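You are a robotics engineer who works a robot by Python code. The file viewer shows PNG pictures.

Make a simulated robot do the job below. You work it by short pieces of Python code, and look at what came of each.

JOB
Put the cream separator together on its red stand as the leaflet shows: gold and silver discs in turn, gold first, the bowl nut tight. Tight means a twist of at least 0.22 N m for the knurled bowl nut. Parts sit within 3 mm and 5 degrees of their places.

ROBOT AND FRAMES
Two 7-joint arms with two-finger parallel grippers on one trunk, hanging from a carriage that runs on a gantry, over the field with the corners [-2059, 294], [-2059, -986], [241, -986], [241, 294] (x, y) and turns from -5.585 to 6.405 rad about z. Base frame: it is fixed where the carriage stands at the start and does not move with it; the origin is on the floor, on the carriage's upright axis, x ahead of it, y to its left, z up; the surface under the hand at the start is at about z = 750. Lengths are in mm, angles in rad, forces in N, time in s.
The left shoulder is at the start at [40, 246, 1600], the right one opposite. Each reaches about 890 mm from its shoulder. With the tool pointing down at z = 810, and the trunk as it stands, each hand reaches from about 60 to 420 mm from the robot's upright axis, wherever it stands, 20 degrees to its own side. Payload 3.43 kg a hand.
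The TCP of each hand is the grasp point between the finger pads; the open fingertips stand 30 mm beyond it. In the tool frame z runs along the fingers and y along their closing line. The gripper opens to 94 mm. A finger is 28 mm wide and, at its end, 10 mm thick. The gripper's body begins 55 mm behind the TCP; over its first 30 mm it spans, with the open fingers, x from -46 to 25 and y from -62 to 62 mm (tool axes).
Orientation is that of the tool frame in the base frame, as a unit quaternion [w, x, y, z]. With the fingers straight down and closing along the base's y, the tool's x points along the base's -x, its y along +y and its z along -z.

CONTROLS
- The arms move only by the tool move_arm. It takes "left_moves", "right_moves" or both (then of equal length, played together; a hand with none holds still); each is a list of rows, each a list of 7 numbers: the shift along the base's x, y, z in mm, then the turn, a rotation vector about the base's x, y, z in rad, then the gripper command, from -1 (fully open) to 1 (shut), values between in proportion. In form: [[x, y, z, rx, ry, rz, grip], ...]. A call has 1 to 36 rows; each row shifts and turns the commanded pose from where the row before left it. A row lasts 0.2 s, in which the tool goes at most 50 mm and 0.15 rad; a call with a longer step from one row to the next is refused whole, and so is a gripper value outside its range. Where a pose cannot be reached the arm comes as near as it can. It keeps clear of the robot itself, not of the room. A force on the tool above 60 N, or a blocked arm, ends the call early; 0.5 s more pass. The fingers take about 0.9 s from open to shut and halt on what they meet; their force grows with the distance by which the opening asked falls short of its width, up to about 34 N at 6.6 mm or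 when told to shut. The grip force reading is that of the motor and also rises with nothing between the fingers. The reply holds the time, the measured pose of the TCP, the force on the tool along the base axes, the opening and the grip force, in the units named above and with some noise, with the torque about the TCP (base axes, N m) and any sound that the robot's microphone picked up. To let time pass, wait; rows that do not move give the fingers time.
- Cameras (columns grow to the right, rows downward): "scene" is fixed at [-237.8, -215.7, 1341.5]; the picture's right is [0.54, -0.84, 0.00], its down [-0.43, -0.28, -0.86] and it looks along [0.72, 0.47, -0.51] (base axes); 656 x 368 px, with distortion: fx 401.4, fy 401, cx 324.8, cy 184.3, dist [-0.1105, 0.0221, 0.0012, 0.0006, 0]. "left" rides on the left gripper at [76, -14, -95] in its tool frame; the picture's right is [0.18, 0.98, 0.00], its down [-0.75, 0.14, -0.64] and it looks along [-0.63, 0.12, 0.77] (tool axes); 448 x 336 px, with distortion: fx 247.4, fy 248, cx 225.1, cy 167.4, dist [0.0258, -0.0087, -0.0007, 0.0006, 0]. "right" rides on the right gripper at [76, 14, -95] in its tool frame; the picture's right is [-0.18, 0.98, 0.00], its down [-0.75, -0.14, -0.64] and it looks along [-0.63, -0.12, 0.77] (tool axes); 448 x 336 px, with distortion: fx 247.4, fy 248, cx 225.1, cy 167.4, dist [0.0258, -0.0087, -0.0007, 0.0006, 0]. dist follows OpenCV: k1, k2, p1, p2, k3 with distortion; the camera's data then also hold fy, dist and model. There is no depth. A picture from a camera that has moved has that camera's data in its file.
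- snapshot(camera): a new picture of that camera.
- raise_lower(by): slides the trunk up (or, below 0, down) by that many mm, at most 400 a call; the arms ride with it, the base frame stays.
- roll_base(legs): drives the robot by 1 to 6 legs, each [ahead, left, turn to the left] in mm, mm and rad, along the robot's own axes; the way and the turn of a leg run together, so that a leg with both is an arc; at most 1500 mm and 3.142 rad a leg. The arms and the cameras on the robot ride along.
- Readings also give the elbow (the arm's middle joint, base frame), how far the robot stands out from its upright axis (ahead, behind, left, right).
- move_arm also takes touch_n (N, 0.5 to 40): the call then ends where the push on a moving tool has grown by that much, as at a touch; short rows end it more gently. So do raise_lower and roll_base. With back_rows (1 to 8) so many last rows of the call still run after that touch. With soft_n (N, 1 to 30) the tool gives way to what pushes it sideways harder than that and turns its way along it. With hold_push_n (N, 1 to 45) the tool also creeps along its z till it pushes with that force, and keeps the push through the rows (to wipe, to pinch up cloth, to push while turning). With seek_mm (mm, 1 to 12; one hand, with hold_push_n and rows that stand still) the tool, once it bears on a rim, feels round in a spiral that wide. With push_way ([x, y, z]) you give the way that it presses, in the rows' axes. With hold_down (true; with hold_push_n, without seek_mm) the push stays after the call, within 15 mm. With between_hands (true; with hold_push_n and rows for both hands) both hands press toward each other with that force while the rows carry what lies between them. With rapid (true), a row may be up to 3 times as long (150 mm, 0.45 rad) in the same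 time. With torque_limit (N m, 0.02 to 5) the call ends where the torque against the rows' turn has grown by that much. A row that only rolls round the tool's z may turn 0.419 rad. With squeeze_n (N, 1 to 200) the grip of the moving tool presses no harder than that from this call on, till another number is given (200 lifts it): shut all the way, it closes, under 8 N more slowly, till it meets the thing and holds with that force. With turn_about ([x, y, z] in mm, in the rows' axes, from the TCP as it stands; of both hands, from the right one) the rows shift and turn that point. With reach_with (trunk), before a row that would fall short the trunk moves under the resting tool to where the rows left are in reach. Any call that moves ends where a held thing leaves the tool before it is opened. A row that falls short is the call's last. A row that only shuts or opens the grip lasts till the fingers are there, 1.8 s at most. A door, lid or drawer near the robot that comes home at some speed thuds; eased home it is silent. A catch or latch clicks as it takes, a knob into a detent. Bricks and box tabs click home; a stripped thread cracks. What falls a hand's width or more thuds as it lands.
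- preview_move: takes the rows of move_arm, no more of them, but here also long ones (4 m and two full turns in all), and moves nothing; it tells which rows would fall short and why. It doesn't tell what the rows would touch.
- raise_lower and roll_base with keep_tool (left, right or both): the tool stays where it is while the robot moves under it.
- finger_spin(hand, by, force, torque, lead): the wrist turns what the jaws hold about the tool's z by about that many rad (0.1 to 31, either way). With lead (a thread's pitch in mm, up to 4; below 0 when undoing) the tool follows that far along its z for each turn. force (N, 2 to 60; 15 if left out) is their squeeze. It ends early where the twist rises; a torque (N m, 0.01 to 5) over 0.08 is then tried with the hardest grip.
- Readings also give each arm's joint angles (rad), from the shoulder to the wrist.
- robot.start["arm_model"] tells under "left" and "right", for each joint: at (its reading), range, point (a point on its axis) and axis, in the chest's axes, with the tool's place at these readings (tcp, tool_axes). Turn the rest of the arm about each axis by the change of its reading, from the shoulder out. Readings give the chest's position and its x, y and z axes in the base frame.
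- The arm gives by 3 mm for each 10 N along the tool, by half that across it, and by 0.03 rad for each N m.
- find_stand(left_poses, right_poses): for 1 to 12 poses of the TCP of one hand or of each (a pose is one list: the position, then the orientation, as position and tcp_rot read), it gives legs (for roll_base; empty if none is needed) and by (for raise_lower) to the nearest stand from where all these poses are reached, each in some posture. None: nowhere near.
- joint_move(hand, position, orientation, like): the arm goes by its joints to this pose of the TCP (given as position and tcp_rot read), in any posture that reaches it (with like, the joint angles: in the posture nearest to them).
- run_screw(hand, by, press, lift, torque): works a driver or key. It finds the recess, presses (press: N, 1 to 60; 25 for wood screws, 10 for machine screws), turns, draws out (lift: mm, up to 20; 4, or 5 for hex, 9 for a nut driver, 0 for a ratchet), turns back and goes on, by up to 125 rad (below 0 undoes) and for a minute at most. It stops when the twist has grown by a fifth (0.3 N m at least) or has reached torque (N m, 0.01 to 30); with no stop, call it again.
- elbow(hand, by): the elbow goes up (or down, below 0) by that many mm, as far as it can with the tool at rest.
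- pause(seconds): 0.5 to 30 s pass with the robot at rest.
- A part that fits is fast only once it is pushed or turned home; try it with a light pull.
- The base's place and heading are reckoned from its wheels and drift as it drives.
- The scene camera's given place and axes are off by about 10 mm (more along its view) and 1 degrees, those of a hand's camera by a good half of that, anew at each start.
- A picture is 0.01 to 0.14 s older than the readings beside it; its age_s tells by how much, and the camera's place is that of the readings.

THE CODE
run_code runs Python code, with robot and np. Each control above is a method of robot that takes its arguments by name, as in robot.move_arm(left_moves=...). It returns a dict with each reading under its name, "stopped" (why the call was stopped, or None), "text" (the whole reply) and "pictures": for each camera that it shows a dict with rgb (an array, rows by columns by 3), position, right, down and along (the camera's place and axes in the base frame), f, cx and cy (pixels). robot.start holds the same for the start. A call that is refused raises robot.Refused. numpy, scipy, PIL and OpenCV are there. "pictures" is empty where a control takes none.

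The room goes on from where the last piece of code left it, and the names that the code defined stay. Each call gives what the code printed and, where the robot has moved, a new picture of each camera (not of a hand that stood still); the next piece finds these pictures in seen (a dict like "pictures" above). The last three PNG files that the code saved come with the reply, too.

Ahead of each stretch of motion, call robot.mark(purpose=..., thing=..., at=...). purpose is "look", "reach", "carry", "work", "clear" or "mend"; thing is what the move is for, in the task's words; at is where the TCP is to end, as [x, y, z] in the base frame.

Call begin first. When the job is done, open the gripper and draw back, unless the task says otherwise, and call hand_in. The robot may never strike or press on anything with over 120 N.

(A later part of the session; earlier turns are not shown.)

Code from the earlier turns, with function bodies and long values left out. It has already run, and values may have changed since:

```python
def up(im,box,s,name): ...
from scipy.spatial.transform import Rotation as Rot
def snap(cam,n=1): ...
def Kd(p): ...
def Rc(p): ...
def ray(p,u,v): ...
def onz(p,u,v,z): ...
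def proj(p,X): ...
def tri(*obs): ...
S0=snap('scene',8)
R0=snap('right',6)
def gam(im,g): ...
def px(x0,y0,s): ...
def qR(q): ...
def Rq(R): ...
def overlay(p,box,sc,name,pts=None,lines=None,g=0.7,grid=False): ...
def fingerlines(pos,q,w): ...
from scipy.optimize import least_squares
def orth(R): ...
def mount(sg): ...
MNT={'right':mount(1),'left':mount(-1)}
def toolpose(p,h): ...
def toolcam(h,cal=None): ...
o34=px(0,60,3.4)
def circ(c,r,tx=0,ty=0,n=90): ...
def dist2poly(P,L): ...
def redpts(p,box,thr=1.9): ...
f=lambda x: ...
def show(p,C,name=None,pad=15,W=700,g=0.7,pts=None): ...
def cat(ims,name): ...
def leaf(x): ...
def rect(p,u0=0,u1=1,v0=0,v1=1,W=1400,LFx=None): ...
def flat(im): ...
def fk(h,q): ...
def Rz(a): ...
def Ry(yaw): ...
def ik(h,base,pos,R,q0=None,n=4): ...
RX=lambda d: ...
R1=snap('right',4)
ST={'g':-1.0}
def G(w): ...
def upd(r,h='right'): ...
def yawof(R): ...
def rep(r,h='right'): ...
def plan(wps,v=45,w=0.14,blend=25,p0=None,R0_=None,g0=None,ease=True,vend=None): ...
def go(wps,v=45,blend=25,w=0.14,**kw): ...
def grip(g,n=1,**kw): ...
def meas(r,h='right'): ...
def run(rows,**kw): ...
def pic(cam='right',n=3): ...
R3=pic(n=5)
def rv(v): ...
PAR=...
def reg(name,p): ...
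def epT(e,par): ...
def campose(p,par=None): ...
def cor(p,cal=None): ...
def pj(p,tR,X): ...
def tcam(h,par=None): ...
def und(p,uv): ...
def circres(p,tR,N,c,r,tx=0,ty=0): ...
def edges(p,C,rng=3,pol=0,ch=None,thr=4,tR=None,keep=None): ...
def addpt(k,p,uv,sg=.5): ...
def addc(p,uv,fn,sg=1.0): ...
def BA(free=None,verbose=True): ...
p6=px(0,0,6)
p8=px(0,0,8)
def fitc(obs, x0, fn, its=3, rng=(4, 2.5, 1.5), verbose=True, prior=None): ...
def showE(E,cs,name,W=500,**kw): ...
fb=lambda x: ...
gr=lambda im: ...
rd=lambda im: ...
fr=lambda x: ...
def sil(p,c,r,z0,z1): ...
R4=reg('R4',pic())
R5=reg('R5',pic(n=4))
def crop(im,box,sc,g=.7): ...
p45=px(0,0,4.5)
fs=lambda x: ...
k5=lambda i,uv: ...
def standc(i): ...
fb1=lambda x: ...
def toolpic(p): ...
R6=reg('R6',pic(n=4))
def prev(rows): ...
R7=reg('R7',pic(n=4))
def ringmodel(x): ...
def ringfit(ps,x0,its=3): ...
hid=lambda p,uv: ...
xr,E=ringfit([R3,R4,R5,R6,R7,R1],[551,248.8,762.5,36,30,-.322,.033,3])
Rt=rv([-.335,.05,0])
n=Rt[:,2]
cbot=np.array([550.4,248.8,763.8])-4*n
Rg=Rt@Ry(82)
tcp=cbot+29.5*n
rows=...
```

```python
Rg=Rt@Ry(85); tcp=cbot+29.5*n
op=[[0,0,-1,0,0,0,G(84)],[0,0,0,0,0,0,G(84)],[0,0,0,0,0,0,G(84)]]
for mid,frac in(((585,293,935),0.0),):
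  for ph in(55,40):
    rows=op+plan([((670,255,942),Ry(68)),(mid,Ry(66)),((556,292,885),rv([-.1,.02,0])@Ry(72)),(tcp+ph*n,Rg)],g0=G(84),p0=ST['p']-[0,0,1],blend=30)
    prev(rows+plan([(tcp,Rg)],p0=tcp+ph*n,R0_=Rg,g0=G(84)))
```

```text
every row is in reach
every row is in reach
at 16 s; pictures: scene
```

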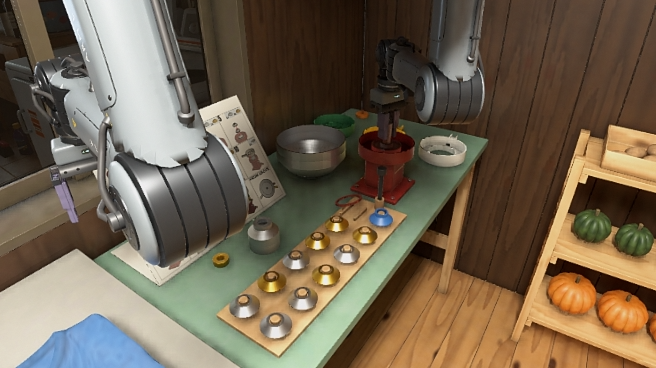

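```python
robot.mark(purpose='clear',thing='bowl base',at=[681,210,936])
r=run([[0,0,-1,0,0,0,G(84)],[0,0,0,0,0,0,G(84)],[0,0,0,0,0,0,G(84)]])
R9=reg('R9',pic(n=4))
x9,E=fitc([(R9,0,dict(keep=lambda i,uv:not(215<uv[0]<250 and uv[1]>100)))],[681,210.3,881],lambda x:[(x,PAR['bb'][3])],rng=(3,2,1.5))
showE(E,[(x9,PAR['bb'][3])],'a.png',W=800,pad=40)
if np.linalg.norm(x9[:2]-[681,210.3])<3 and x9[2]<885 and r['right_gripper_width']>60:
    robot.mark(purpose='reach',thing='rubber ring',at=list(map(float,tcp)))
    r=go([((670,255,942),Ry(68)),((585,293,935),Ry(66)),((556,292,885),rv([-.1,.02,0])@Ry(72)),(tcp+40*n,Rg)],blend=30)
    R10=reg('R10',pic(n=4))
    up(gam(R10['rgb'],.7),(90,0,380,220),4.5,'b.png')
```

```text
t 17.2 stop None tcp [681.5 209.7 936.2] read [681.6, 209.6, 936.5] yaw 68.2 zax [-0.001, 0.001, -1.0] F [-0.6, -0.1, -0.4] T [-0.03, 0.01, 0.01] w 84.1 gf 0.0 q [-0.17, -0.1, 0.51, 1.8, -0.1, -1.61, -0.43] chest 1483.8
  >> ["right joints allow a turn about the tool's z of: [4.538, -3.491]"]
  err [0.9 0.3 0. ] [-0.0025, 0.0017, 0.0]
[680.869, 209.678, 882.986] n [62] mad 0.09
t 18.9 stop stopped in row 6 (right hand): the force on the tool passed its limit at 72 N (the readings are from after the stop); the commanded pose is now the measured one tcp [572.7 293.1 917.9] read [572.8, 293.7, 917.8] yaw 68.6 zax [0.026, -0.077, -0.997] F [0.5, -0.2, -0.8] T [0.0, 0.04, -0.03] w 84.1 gf 0.1 q [-0.16, 0.06, -0.02, 1.72, 0.04, -1.62, -0.02] chest 1483.4
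  >> ["right joints allow a turn about the tool's z of: [4.014, -4.014]", 'stops so far: 1, the hardest at 72 N', 'stopped in row 6 (right hand): the force on the tool passed its limit at 72 N (the readings are from after the stop); the commanded pose is now the measured one']
  err [19.1 22.8 92.3] [0.2532, -0.133, -0.2737]
at 19 s; hardest force stop 72 N; pictures: scene, right, a.png, b.png
```

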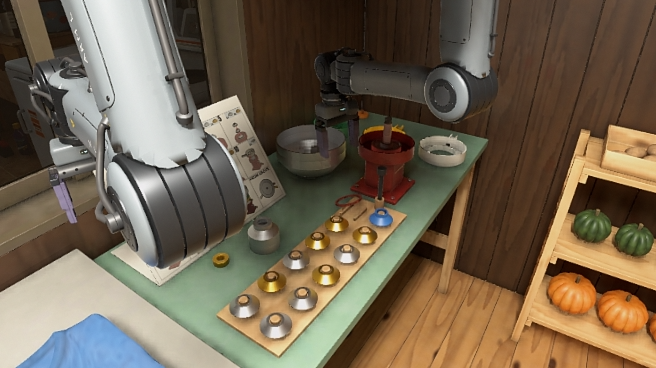

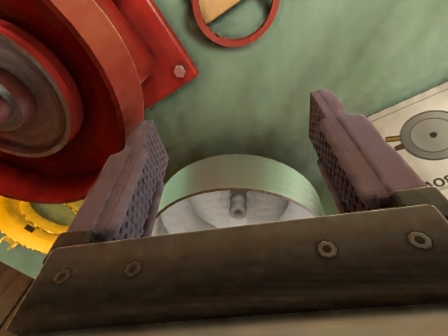

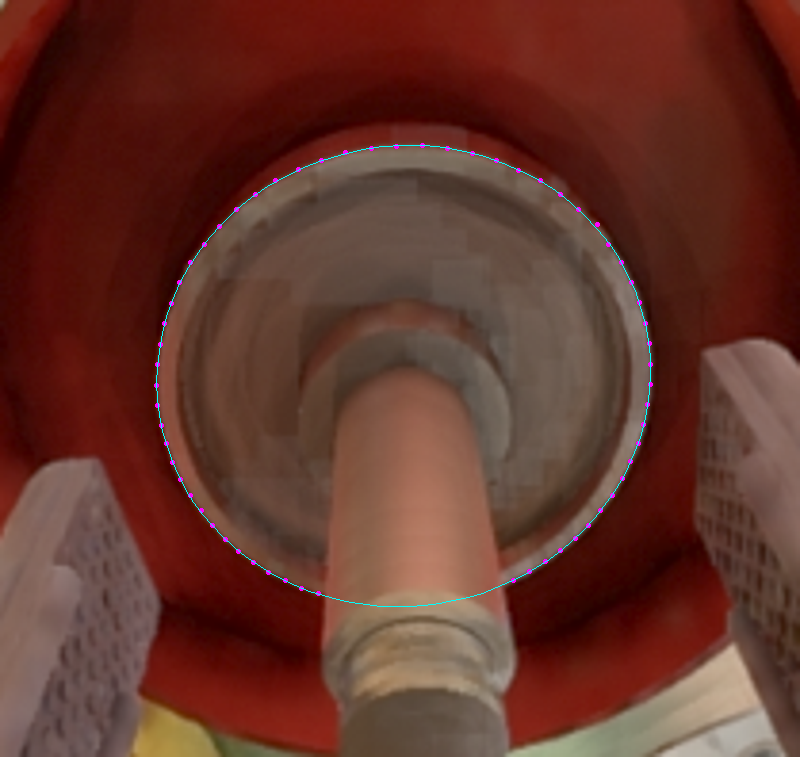

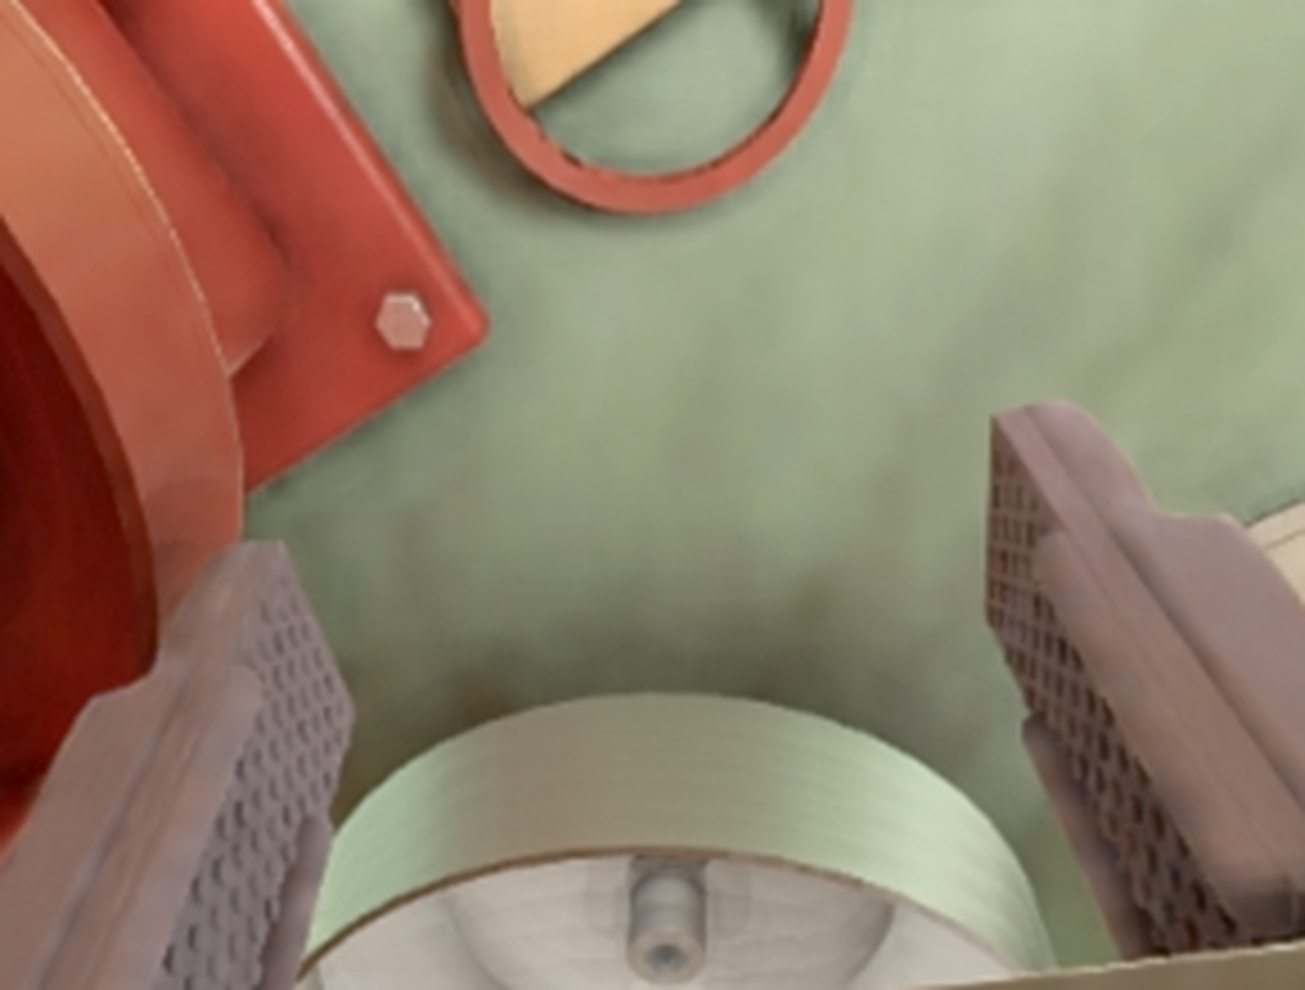

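```python
def onplane(p,uv,n,d):
    t,R=campose(p); D=und(p,[uv])[0]@R.T; n=np.array(n,float); return t+D*(d-t@n)/(D@n)
T10=toolpic(R10); q=px(90,0,4.5)
for uv in((995,418),(1070,403),(1105,440),(1160,515),(1225,515),(1300,610),(1040,540),(283,543),(235,548),(160,672),(92,700),(0,870)): print(uv,onplane(T10,q(*uv),[1,0,0],14))
T0=toolpic(R0)
for uv in((1283,182),(1380,310),(1515,420),(1390,445),(1523,430),(185,590),(160,595),(100,690)): print(uv,onplane(T0,o34(*uv),[1,0,0],14))
for uv in((185,643),(1470,492),(1523,560),(120,748)): print('plate',uv,onplane(T0,o34(*uv),[1,0,0],25))
S10=pic('scene',4)
sc=PAR['stand']
cat([show(R10,[circ([sc[0],sc[1],sc[2]],sc[3]),circ([680.9,209.9,883],40.4),circ(*ringmodel(xr)[0])],W=700),crop(S10['rgb'],(270,40,440,230),4.2)],'a.png')
d=np.abs(S10['rgb'].astype(int)-S0['rgb'].astype(int)).sum(2); crop(np.dstack([np.clip(d*2,0,255).astype(np.uint8)]*3),(200,90,500,360),3,1).save('b.png')
print(proj(cor(R10),[PAR['tankhole'],PAR['screw'],PAR['dot']]),q(660,960),q(403,320))
```

```text
(995, 418) [14.  42.3 28.1]
(1070, 403) [14.  50.4 28.5]
(1105, 440) [14.  51.  18.8]
(1160, 515) [14.  50.7  2.8]
(1225, 515) [14.  55.7  1.1]
(1300, 610) [ 14.   55.1 -14.6]
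(1040, 540) [14.  39.6  1.9]
(283, 543) [ 14.  -41.5  28. ]
(235, 548) [ 14.  -47.9  28.8]
(160, 672) [ 14.  -49.5   3.8]
(92, 700) [ 14.  -55.9   0.6]
(0, 870) [ 14.  -55.4 -23.6]
(1283, 182) [14.  61.  -0.1]
(1380, 310) [ 14.   58.8 -25.1]
(1515, 420) [ 14.   60.9 -40.8]
(1390, 445) [ 14.   50.9 -41.8]
(1523, 430) [ 14.   60.8 -41.9]
(185, 590) [ 14.  -60.3 -41.3]
(160, 595) [ 14.  -62.9 -41.5]
(100, 690) [ 14.  -62.8 -51.4]
plate (185, 643) [ 25.  -44.6 -55.6]
plate (1470, 492) [ 25.   45.4 -55.5]
plate (1523, 560) [ 25.   45.2 -60.6]
plate (120, 748) [ 25.  -44.9 -63.5]
[[239.5 212.1]
 [178.9  72.2]
 [433.1 134.4]] (236.27777777777777, 212.94444444444446) (179.16666666666669, 70.72222222222223)
at 19 s; pictures: a.png, b.png
```

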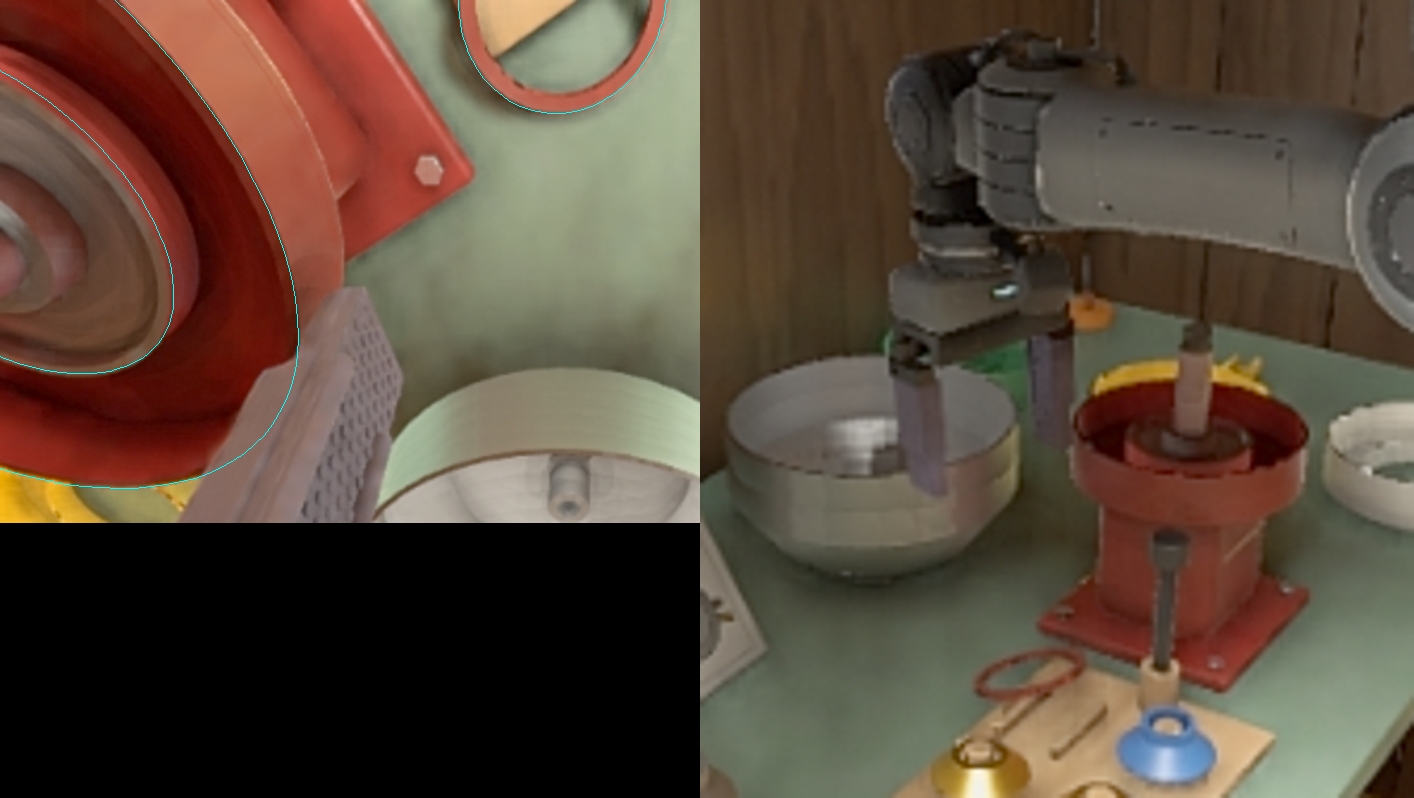

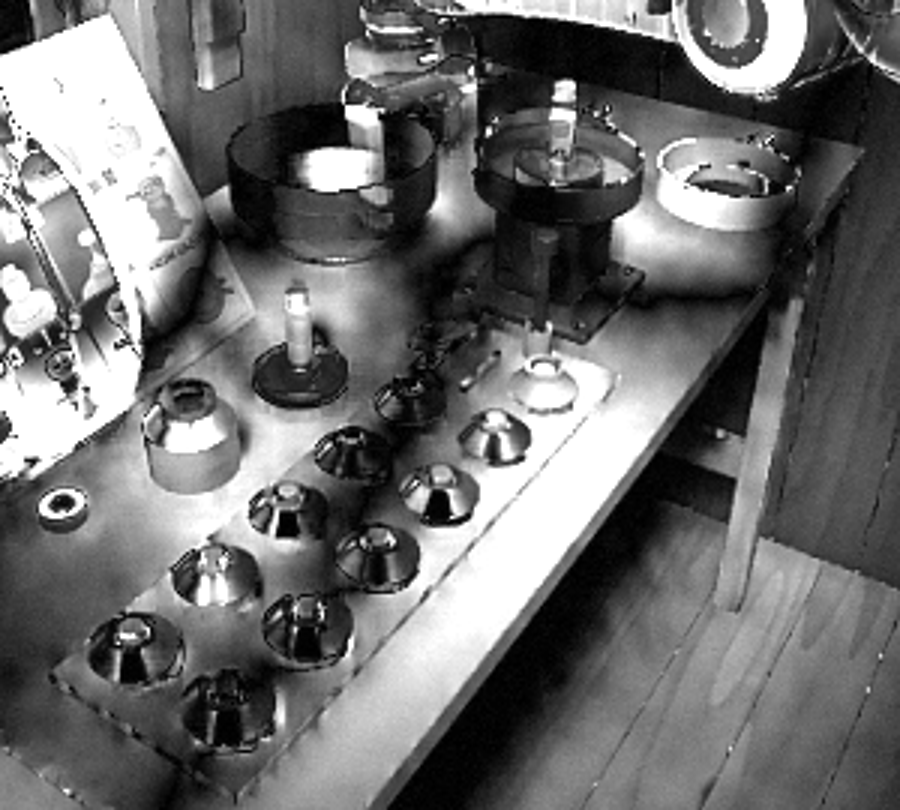

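```python
def boxpts(x,y,z,d=5):
    g=[np.linspace(a,b,max(2,int(np.ceil((b-a)/d))+1)) for a,b in(x,y,z)]; P=np.stack(np.meshgrid(*g,indexing='ij'),-1)
    m=np.ones(P.shape[:3],bool); m[1:-1,1:-1,1:-1]=False; return P[m]
_hc={}
def handpts(w):
    w=int(round(w))
    if w in _hc: return _hc[w]
    o={}; h=w/2; F=np.vstack([boxpts((-14,14),(h,h+10),(3,30),4),boxpts((-15,15),(h,h+15),(-42,3),5),boxpts((-16,16),(h+3,h+16),(-70,-42),6)])
    o['finger']=np.vstack([F,F*[1,-1,1]])
    o['body']=np.vstack([boxpts((-46,25),(-50,50),(-85,-55),6),boxpts((-50,32),(-55,55),(-120,-85),9)])
    o['cam']=boxpts((30,102),(-10,38),(-122,-74),8)
    a=np.linspace(0,2*np.pi,24); o['wrist']=np.vstack([np.c_[50*np.cos(a),50*np.sin(a),0*a+z] for z in range(-240,-119,15)])
    _hc[w]=o; return o
def sdcyl(P,c,r,z0,z1,ri=0):
    d=np.hypot(P[:,0]-c[0],P[:,1]-c[1]); a=np.maximum(d-r,ri-d) if ri else d-r; b=np.maximum(z0-P[:,2],P[:,2]-z1)
    return np.minimum(np.maximum(a,b),0)+np.hypot(np.maximum(a,0),np.maximum(b,0))
def sdbox(P,lo,hi):
    q=np.maximum(np.array(lo)-P,P-np.array(hi)); return np.minimum(q.max(1),0)+np.linalg.norm(np.maximum(q,0),axis=1)
AX=np.array([680.9,210.0])
def cyl(*a,**k): return lambda P:sdcyl(P,*a,**k)
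def box(*a): return lambda P:sdbox(P,*a)
def leafsd(P):
    Q=np.c_[P[:,0],(P[:,1]-414)*np.cos(1.056)+(P[:,2]-753)*np.sin(1.056),-(P[:,1]-414)*np.sin(1.056)+(P[:,2]-753)*np.cos(1.056)]
    return sdbox(Q,(66,0,-60),(493,302,0))
DISC={'gA':(434.4,211.2),'gB':(432.6,133.0),'g3':(356.3,212.3),'sA':(354.8,134.2),'sB':(278.4,213.6),'g4':(276.8,135.6),'g5':(200.4,215),'sC':(198.8,137),'sD':(122.4,216.4),'sE':(120.8,138.4),'blue':(510.3,131.6)}
OB={'table':box((0,20,0),(1200,620,750)),'board':box((80,92,750),(582,250,756)),'rail':box((483,227,756),(544,233,765.5)),'rail2':box((483,187,756),(544,194,765.5)),
 'cup':cyl(AX,75,858,894,ri=71),'cupfloor':cyl(AX,75,855,866),'column':box((630,160,750),(732,260,860)),'plate':box((611,139,750),(752,282,764)),'bbase':cyl(AX,40.5,870,883),'spindle':cyl(AX,11,880,965),
 'plug':cyl((565,164.4),13,750,877),'tank':cyl((662,451),103,790,856),'tanklow':cyl((662,451),85,750,790),'hood':cyl((299,323),39,750,815),'nut':cyl((198,361),19,750,766),'leaflet':leafsd,
 'white':cyl((960,139),78,750,790),'yellow':cyl((955,340),78,750,790),'green':cyl((945,543),78,750,795)}
for k,c in DISC.items():
    OB[k]=cyl(c,32,756,772); OB[k+'peg']=cyl(c,17,756,790)
def traj(rows,p0=None,R0_=None,g0=None,tau=0.0,n=8):
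    p=np.array(ST['p'] if p0 is None else p0,float);R=ST['R'] if R0_ is None else R0_;g=ST['g'] if g0 is None else g0; out=[]; pf=p.copy();Rf=R.copy();gf=g; k=1 if tau==0 else 1-np.exp(-0.2/n/tau)
    for i,x in enumerate(list(rows)+([[0,0,0,0,0,0,rows[-1][6]]]*3 if tau else [])):
        for j in range(n):
            p=p+np.array(x[:3])/n;R=rv(np.array(x[3:6])/n)@R; pf=pf+k*(p-pf); Rf=rv(k*Rot.from_matrix(R@Rf.T).as_rotvec())@Rf
            gt=x[6] if not tau else (rows[min(i-2,len(rows)-1)][6] if i>=2 else g); gf+=np.clip(gt-gf,-2/.9*.2/n,2/.9*.2/n); out.append((i+1,pf.copy(),Rf.copy(),(1-gf)*47))
    return out
def check(rows,held=None,wmin=0,skip=(),lim=15,**kw):
    best={}
    for tau in(0,.2):
        for i,p,R,w in traj(rows,tau=tau,**kw):
            H=dict(handpts(max(w,wmin)))
            if held is not None: H['held']=held
            for hn,P in H.items():
                Q=P@R.T+p; cen=Q.mean(0)[None]; rad=np.linalg.norm(P-P.mean(0),axis=1).max()
                for on,f in OB.items():
                    if on in skip or (hn,on) in skip or f(cen)[0]>rad+lim: continue
                    d=f(Q).min()
                    if d<lim and d<best.get((hn,on),(99,))[0]: best[(hn,on)]=(round(float(d),1),i,p.round(0).tolist())
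    for k,v in sorted(best.items(),key=lambda kv:kv[1][0]): print('   ',k,v)
    return min([v[0] for v in best.values()],default=lim)
p9_=np.array([681.5,209.7,936.2])
print('replay'); check(plan([((670,255,942),Ry(68)),((585,293,935),Ry(66)),((556,292,885),rv([-.1,.02,0])@Ry(72)),(tcp+40*n,Rg)],blend=30,p0=p9_,R0_=Ry(68)),p0=p9_,R0_=Ry(68))
print('next'); rowsA=plan([((545,296,905),rv([-.1,.02,0])@Ry(72)),((540,288,865),rv([-.22,.03,0])@Ry(79)),(tcp+35*n+[-4,0,0],Rg)],v=30,blend=20)
check(rowsA+plan([(tcp+12*n,Rg),(tcp,Rg)],p0=tcp+35*n+[-4,0,0],R0_=Rg,v=10)); prev(rowsA)
```

```text
replay
    ('finger', 'cup') (-2.0, 5, [581.0, 287.0, 910.0])
    ('finger', 'spindle') (2.8, 3, [658.0, 250.0, 939.0])
    ('finger', 'cupfloor') (5.1, 6, [572.0, 287.0, 897.0])
    ('finger', 'column') (14.3, 6, [570.0, 287.0, 894.0])
next
    ('finger', 'table') (3.9, 11, [552.0, 257.0, 788.0])
    ('finger', 'board') (4.8, 11, [552.0, 257.0, 788.0])
    ('finger', 'rail') (5.0, 11, [552.0, 257.0, 788.0])
    ('finger', 'cup') (5.8, 1, [573.0, 293.0, 918.0])
    ('finger', 'plate') (7.4, 11, [552.0, 257.0, 788.0])
    ('body', 'cup') (8.1, 11, [552.0, 257.0, 788.0])
    ('finger', 'cupfloor') (9.8, 11, [552.0, 257.0, 788.0])
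    ('body', 'cupfloor') (12.9, 11, [552.0, 258.0, 789.0])
every row is in reach
at 19 s; pictures: scene
```

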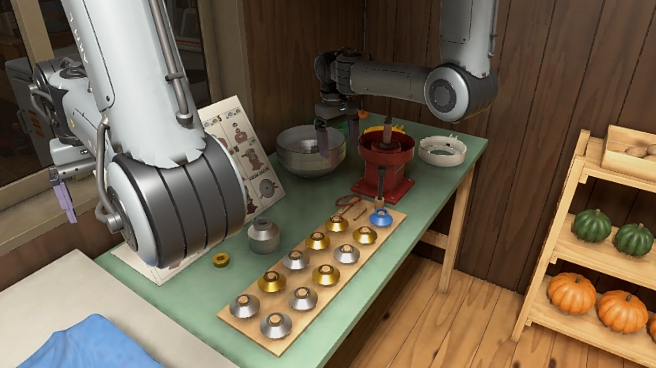

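```python
robot.mark(purpose='reach',thing='rubber ring',at=list(map(float,tcp)))
r=run(rowsA)
R11=reg('R11',pic(n=4))
def hid(p,uv):
    return False
xr2,E=ringfit([R11,R3,R4,R10],xr)
xr3,E3=fitc([(R11,0,dict(pol=-1,ch=lambda im:im[...,0]-1.35*im[...,1],keep=lambda i,uv:uv[1]>85))],xr2[:3],lambda x:[(x,xr2[3],xr2[5],xr2[6])],rng=(2,1.5,1.5),prior=[2,2,2])
Fl=[L for L in fingerlines(tcp,Rq(Rg),84)]
show(R11,[circ(*c) for c in ringmodel(xr2)[:3]]+[L[[0,1,2,3,0]] for L in Fl[1::2]],'a.png',W=1200,pad=30)
```

```text
t 21.1 stop None tcp [551.9 268.6 823.3] read [551.5, 267.8, 822.9] yaw 85.2 zax [-0.049, -0.327, -0.944] F [-0.7, 0.0, 0.7] T [0.01, 0.0, 0.01] w 84.2 gf 0.0 q [-0.03, 0.06, -0.06, 1.28, -0.07, -1.58, -0.16] chest 1484.0
  >> ["right joints allow a turn about the tool's z of: [3.316, -5.236]", 'stops so far: 1, the hardest at 72 N']
  err [ 2.6 -0.1  2.5] [0.0015, -0.0005, -0.0008]
[549.383, 248.462, 765.201, 36.327, 30.719, -0.35, 0.061, 3.938] 0.297372112973615
[549.375, 248.253, 765.495] n [43] mad 0.10
at 21 s; pictures: scene, right, a.png
```

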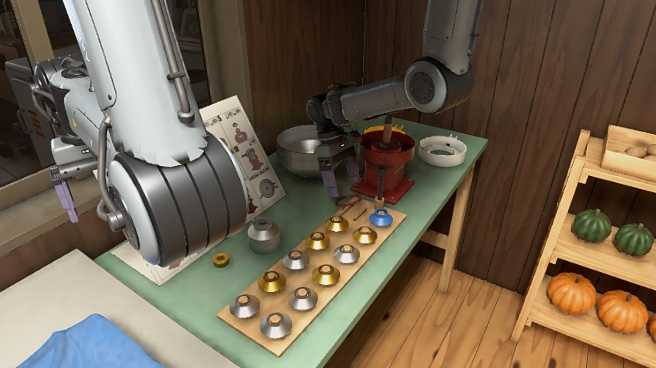

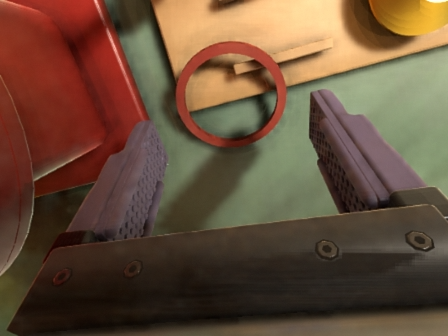

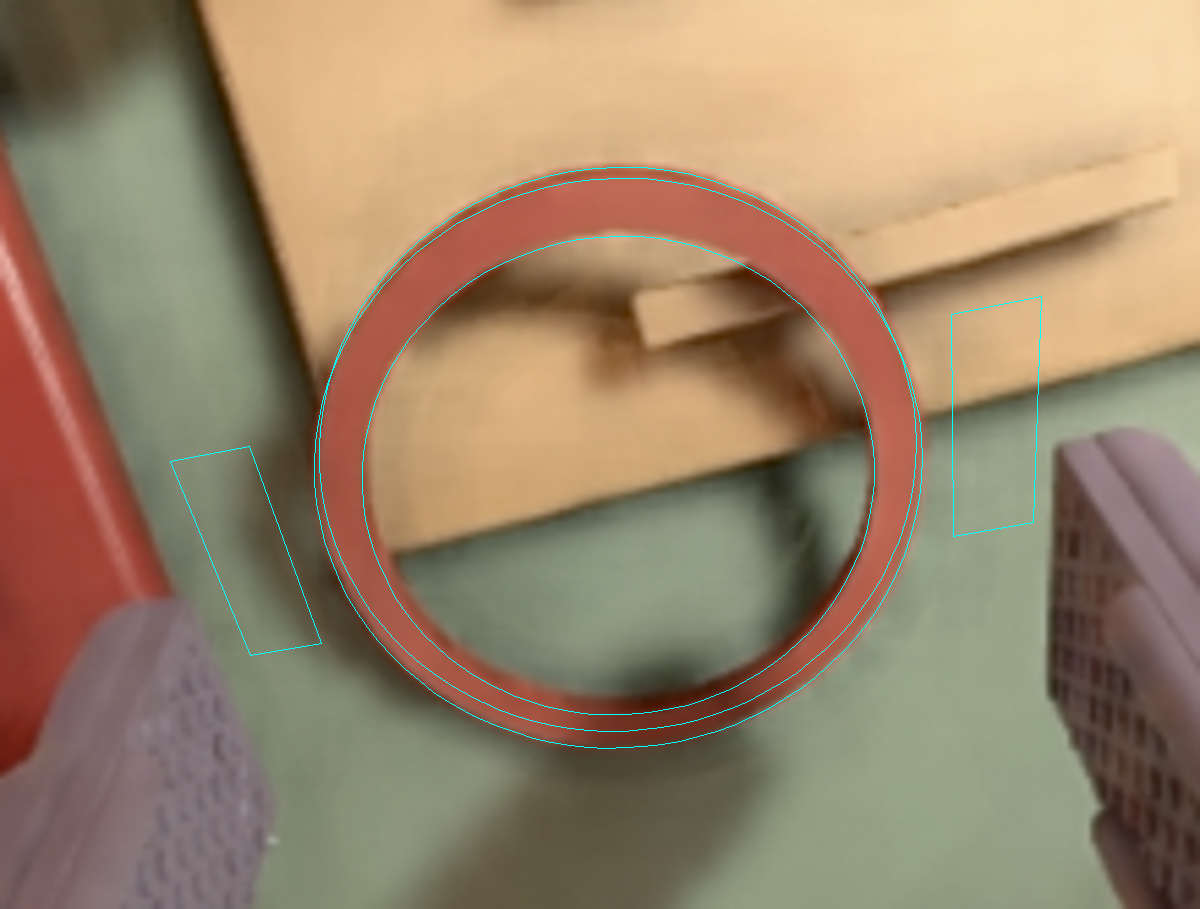

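```python
Rt=rv([-.345,.058,0]); n=Rt[:,2]; Rg=Rt@Ry(85); tcp=np.array([549.4,248.3,765.3])+24.7*n
rows=plan([(tcp+14*n,Rg),(tcp,Rg)],v=5,blend=8,ease=False); check(rows,lim=8)
robot.mark(purpose='reach',thing='rubber ring',at=list(map(float,tcp)))
r=run(rows,touch_n=5)
if not r['stopped']:
    r=run([[0,0,0,0,0,0,1.0]],squeeze_n=12)
R12=reg('R12',pic(n=3)); up(gam(R12['rgb'],.7),(90,20,380,220),4.5,'b.png')
```

```text
('finger', 'table') (4.1, 8, [551.0, 257.0, 789.0])
    ('finger', 'rail') (4.3, 8, [551.0, 257.0, 789.0])
    ('finger', 'board') (5.3, 8, [551.0, 257.0, 789.0])
t 23.2 stop None tcp [550.9 256.  788.1] read [551.3, 254.2, 788.4] yaw 85.3 zax [-0.058, -0.34, -0.939] F [0.4, -0.1, 0.4] T [-0.02, -0.04, 0.02] w 84.2 gf 0.0 q [0.0, 0.06, -0.07, 1.14, -0.07, -1.48, -0.17] chest 1484.0
  >> ["right joints allow a turn about the tool's z of: [2.793, -5.236]", 'stops so far: 1, the hardest at 72 N']
  err [ 0.3 -2.  -1.2] [-0.0054, 0.0019, -0.0018]
t 24.8 stop None tcp [551.  255.7 787.9] read [551.5, 254.5, 788.5] yaw 85.3 zax [-0.058, -0.341, -0.938] F [-0.4, -0.3, 0.5] T [0.0, 0.02, -0.03] w 72.2 gf 10.4 q [0.0, 0.06, -0.07, 1.14, -0.07, -1.48, -0.17] chest 1484.0
  >> ["right joints allow a turn about the tool's z of: [2.793, -5.236]", 'stops so far: 1, the hardest at 72 N']
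  err [ 0.4 -1.1 -0.7] [-0.0031, 0.0013, -0.0004]
at 25 s; pictures: scene, right, b.png
```

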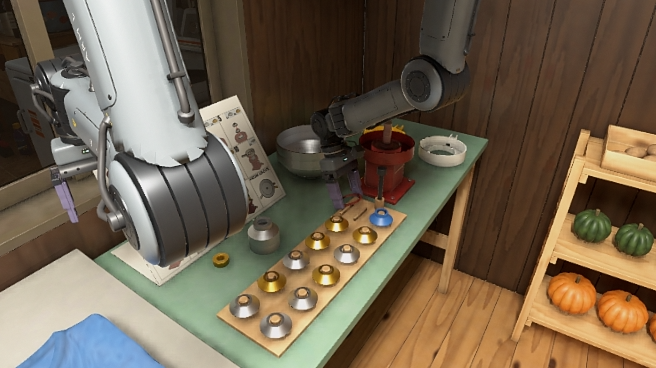

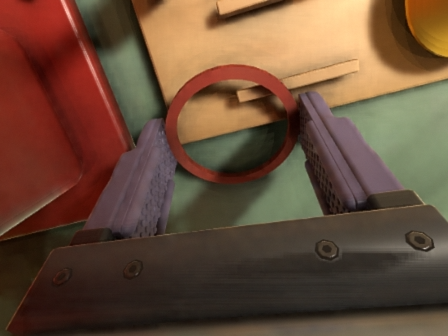

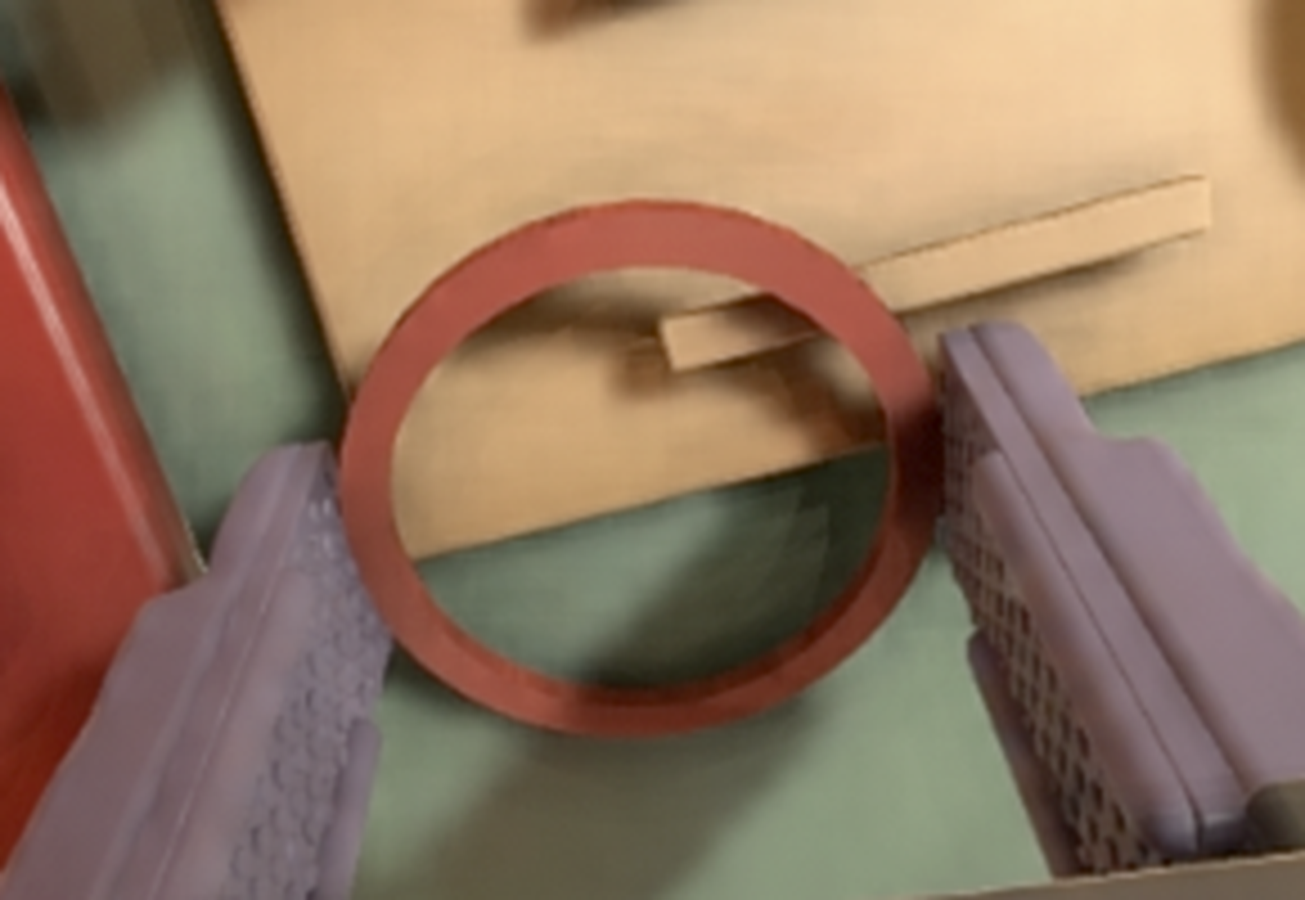

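```python
def ringtool(p):
    T=toolpic(p); fn=lambda x:[(x[:3],36.2,x[3],x[4]),(x[:3],30.6,x[3],x[4])]
    ch=lambda im:100*np.log((im[...,0]+10)/(im[...,1]+10))
    return fitc([(T,0,dict(pol=-1,ch=ch,keep=lambda i,uv:uv[1]>135 or uv[1]<100)),(T,1,dict(pol=1,ch=ch,keep=lambda i,uv:uv[1]<125))],[0,0,25,0,0],fn,rng=(4,2,1.5)),fn
(xt,E),fn=ringtool(R12); showE(E,fn(xt),'a.png',W=700)
c=np.array([680.9,209.7]); 
cat([show(R9,[circ([*c,883],40.4),circ([*c,942],11),circ([*c,956],9.3),circ([*c,964],3,n=12)],W=700),show(S10,[circ([*c,883],40.4),circ([*c,942],11),circ([*c,956],9.3),circ([*c,964],3,n=12)],W=700)],'b.png')
heldring=np.vstack([circ([0,0,z],r_,n=40) for z in(25,29) for r_ in(30.5,36)])
for yw in(30,15,0):
    rows=plan([(ST['p']+30*n+[-6,0,0],Rg),((535,275,880),rv([-.12,0,0])@Ry(70)),((555,255,985),Ry(45)),((620,228,1018),Ry(yw+10)),((681,210,1010),Ry(yw))],blend=30)
    print(yw); prev(rows+plan([((681,210,914),Ry(yw))],p0=(681,210,1010),R0_=Ry(yw)))
check(rows,held=heldring,wmin=72)
```

```text
[0.015, -0.034, 23.789, 0.054, -0.033] n [59, 31] mad 0.29
30
every row is in reach
15
every row is in reach
0
every row is in reach
    ('held', 'table') (-1.4, 1, [551.0, 256.0, 788.0])
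    ('held', 'board') (2.1, 1, [551.0, 256.0, 788.0])
    ('held', 'rail') (2.2, 1, [551.0, 256.0, 788.0])
    ('finger', 'rail') (2.9, 1, [551.0, 256.0, 788.0])
    ('finger', 'board') (3.7, 1, [551.0, 256.0, 788.0])
    ('finger', 'table') (4.0, 1, [551.0, 256.0, 788.0])
    ('body', 'cup') (7.9, 1, [551.0, 256.0, 788.0])
    ('body', 'cupfloor') (12.7, 1, [551.0, 256.0, 788.0])
    ('finger', 'plate') (14.2, 1, [551.0, 256.0, 788.0])
    ('finger', 'cupfloor') (14.8, 1, [551.0, 256.0, 788.0])
at 25 s; pictures: scene, a.png, b.png
```

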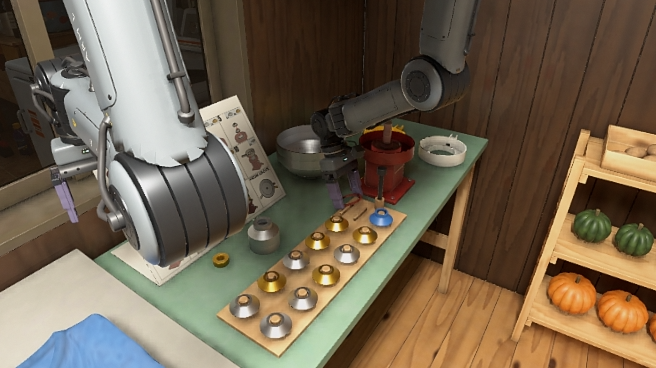

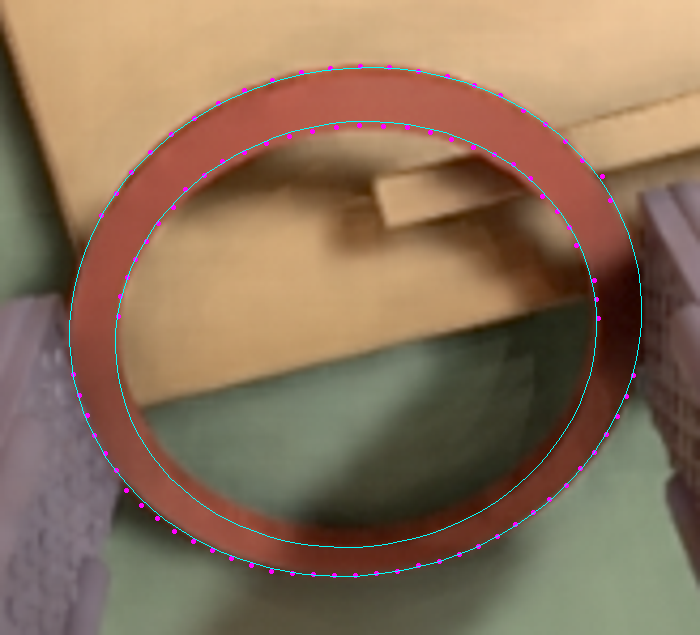

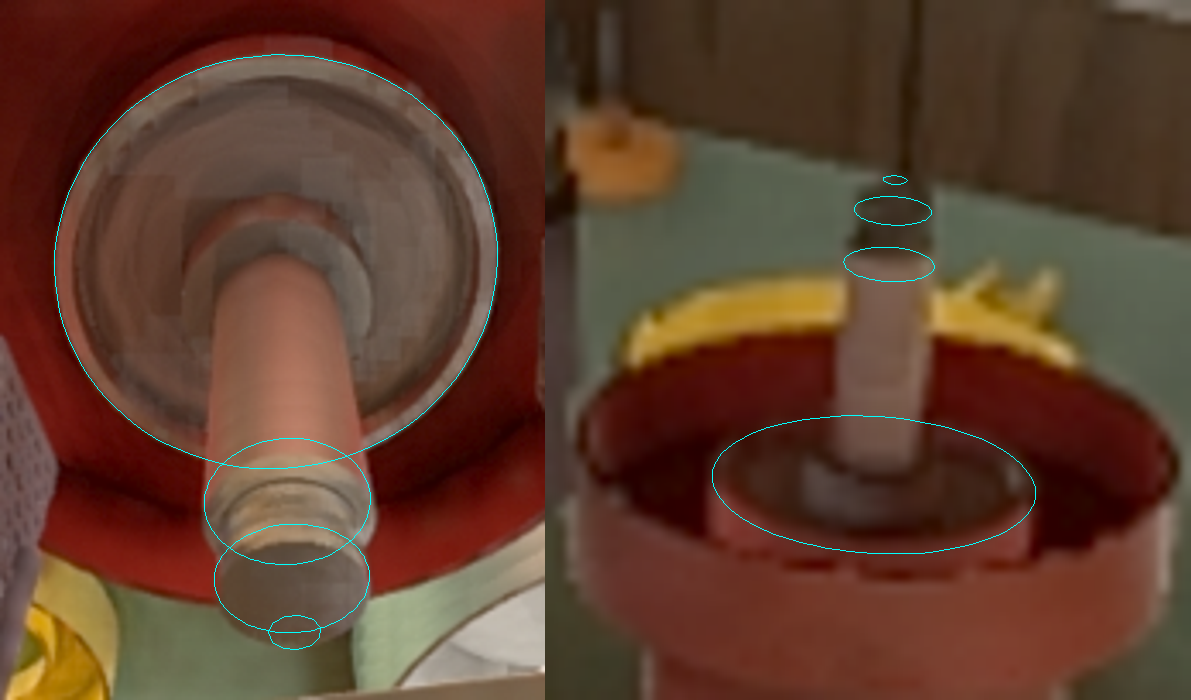

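```python
robot.mark(purpose='carry',thing='rubber ring',at=[681,210,914])
yw=25
rows=plan([(ST['p']+30*n+[-6,0,0],Rg),((535,275,880),rv([-.12,0,0])@Ry(70)),((555,255,985),Ry(45)),((620,228,1018),Ry(yw+10)),((678,211,1012),Ry(yw)),((681,210,975),Ry(yw))],blend=30)
if prev(rows) and check(rows,held=heldring,wmin=72,skip=('table','board','rail'),lim=10)>5:
    r=run(rows)
    R13=reg('R13',pic(n=4)); up(gam(R13['rgb'],.6),(90,0,380,220),4.5,'b.png')
```

```text
every row is in reach
    ('held', 'spindle') (2.5, 12, [664.0, 216.0, 996.0])
    ('body', 'cup') (7.9, 1, [551.0, 256.0, 788.0])
    ('finger', 'spindle') (8.8, 11, [653.0, 219.0, 1002.0])
at 25 s; pictures: scene
```

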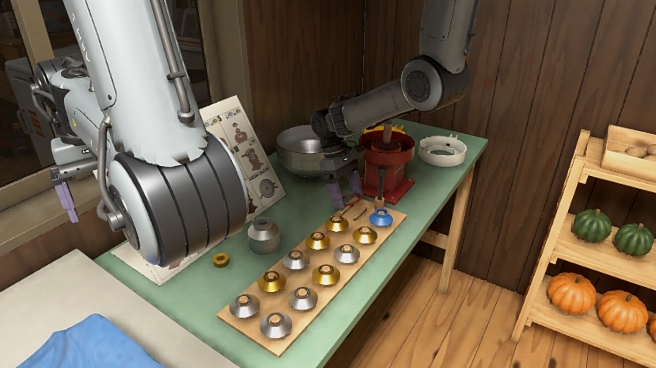

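```python
rows=plan([(ST['p']+30*n+[-6,0,0],Rg),((535,275,880),rv([-.12,0,0])@Ry(70)),((555,255,990),Ry(45)),((620,228,1022),Ry(yw+10)),((681,210,1005),Ry(yw))],blend=30)
if prev(rows) and check(rows,held=heldring,wmin=72,skip=('table','board','rail'),lim=12)>5:
    r=run(rows)
    R13=reg('R13',pic(n=4)); up(gam(R13['rgb'],.6),(90,0,380,220),4.5,'b.png')
```

```text
every row is in reach
    ('body', 'cup') (7.9, 1, [551.0, 256.0, 788.0])
t 27.5 stop None tcp [ 681.1  209.5 1004.7] read [681.7, 207.6, 1004.6] yaw 25.1 zax [-0.001, -0.002, -1.0] F [0.1, -0.2, -0.3] T [0.01, -0.03, 0.0] w 72.2 gf 10.1 q [-0.2, -0.01, 0.38, 1.97, 0.28, -1.79, 0.1] chest 1486.2
  >> ["right joints allow a turn about the tool's z of: [3.316, 0.0]", 'stops so far: 1, the hardest at 72 N']
  err [ 0.3 -1.7 -1.1] [-0.0039, 0.0013, 0.0056]
at 27 s; pictures: scene, right, b.png
```

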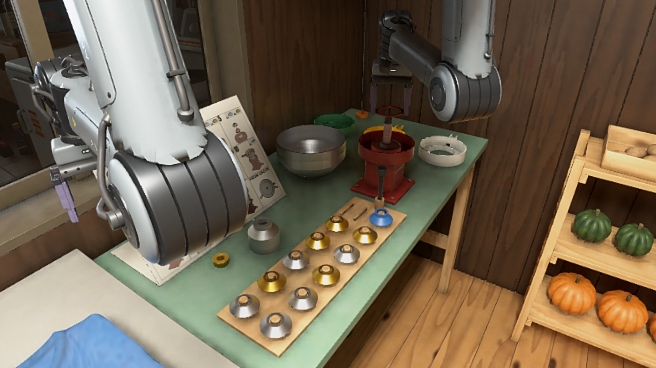

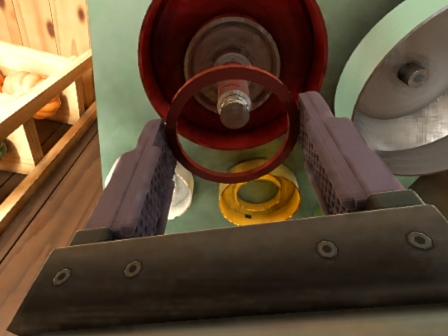

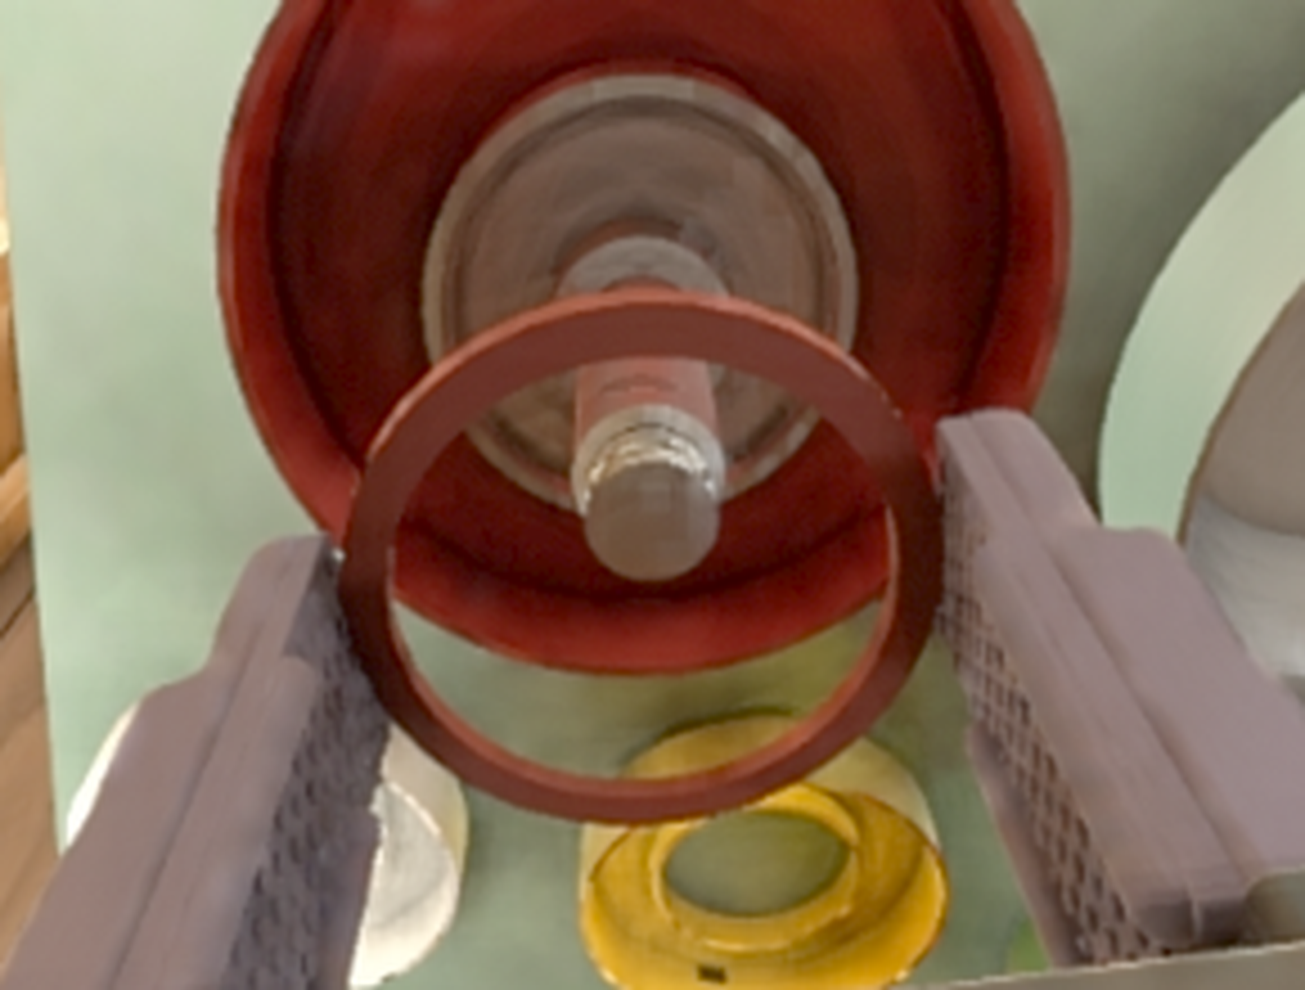

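```python
def axisfit(p,keepb,keepc=None,v=True):
    obs=[(p,0,dict(keep=keepb,pol=1,ch=rd))]
    if keepc: obs.append((p,1,dict(keep=keepc,pol=-1,ch=rd)))
    fn=lambda x:[(x,PAR['bb'][3]),((x[0],x[1],x[2]+10.7),PAR['stand'][3])]
    x,E=fitc(obs,[681,210,883],fn,rng=(3,2,1.5),verbose=v,prior=[5,5,1.5]); return x,E,fn
xa,E,fn=axisfit(R13,lambda i,uv:uv[1]<68 or (95<uv[1]<120 and not 212<uv[0]<255),lambda i,uv:uv[1]<88)
def ringtool(p,x0=(0,0,24,0,0)):
    T=toolpic(p); tR=campose(T); x=np.array(x0,float)
    def fn(x):
        nn=rv([x[3],x[4],0])[:,2]; return [(x[:3],36.2,x[3],x[4]),(x[:3],30.6,x[3],x[4]),(x[:3]+4*nn,36.2,x[3],x[4]),(x[:3]+4*nn,30.6,x[3],x[4])]
    obs=[]
    for i in range(4):
        C=circ(*fn(x)[i],n=73); face=((tR[0]-C)*(C-fn(x)[i][0])).sum(1)>0; want={0:~face,2:face,1:face,3:~face}[i]
        obs.append((T,i,dict(keep=(lambda w:lambda j,uv:w[j])(want),thr=3)))
    x,E=fitc(obs,x,fn,rng=(2.5,1.5,1.2)); return x,E,fn
xt,Et,fnt=ringtool(R13); xt0,_,_=ringtool(R12)
cat([show(R13,[circ(*c) for c in fn(xa)],W=700,pts=np.vstack([e[2] for e in E])),show(toolpic(R13),[circ(*c) for c in fnt(xt)],W=700,pts=np.vstack([e[2] for e in Et]))],'a.png')
print('ring world',ST['p']+ST['R']@xt[:3])
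```

```text
[681.164, 211.482, 883.692] n [46, 20] mad 0.29
[-0.322, -0.044, 23.254, 0.035, -0.001] n [48, 21, 23, 43] mad 0.11
[-0.365, -0.07, 23.217, 0.036, -0.0] n [48, 26, 24, 46] mad 0.10
ring world [681.4 209.5 981.4]
at 27 s; pictures: a.png
```

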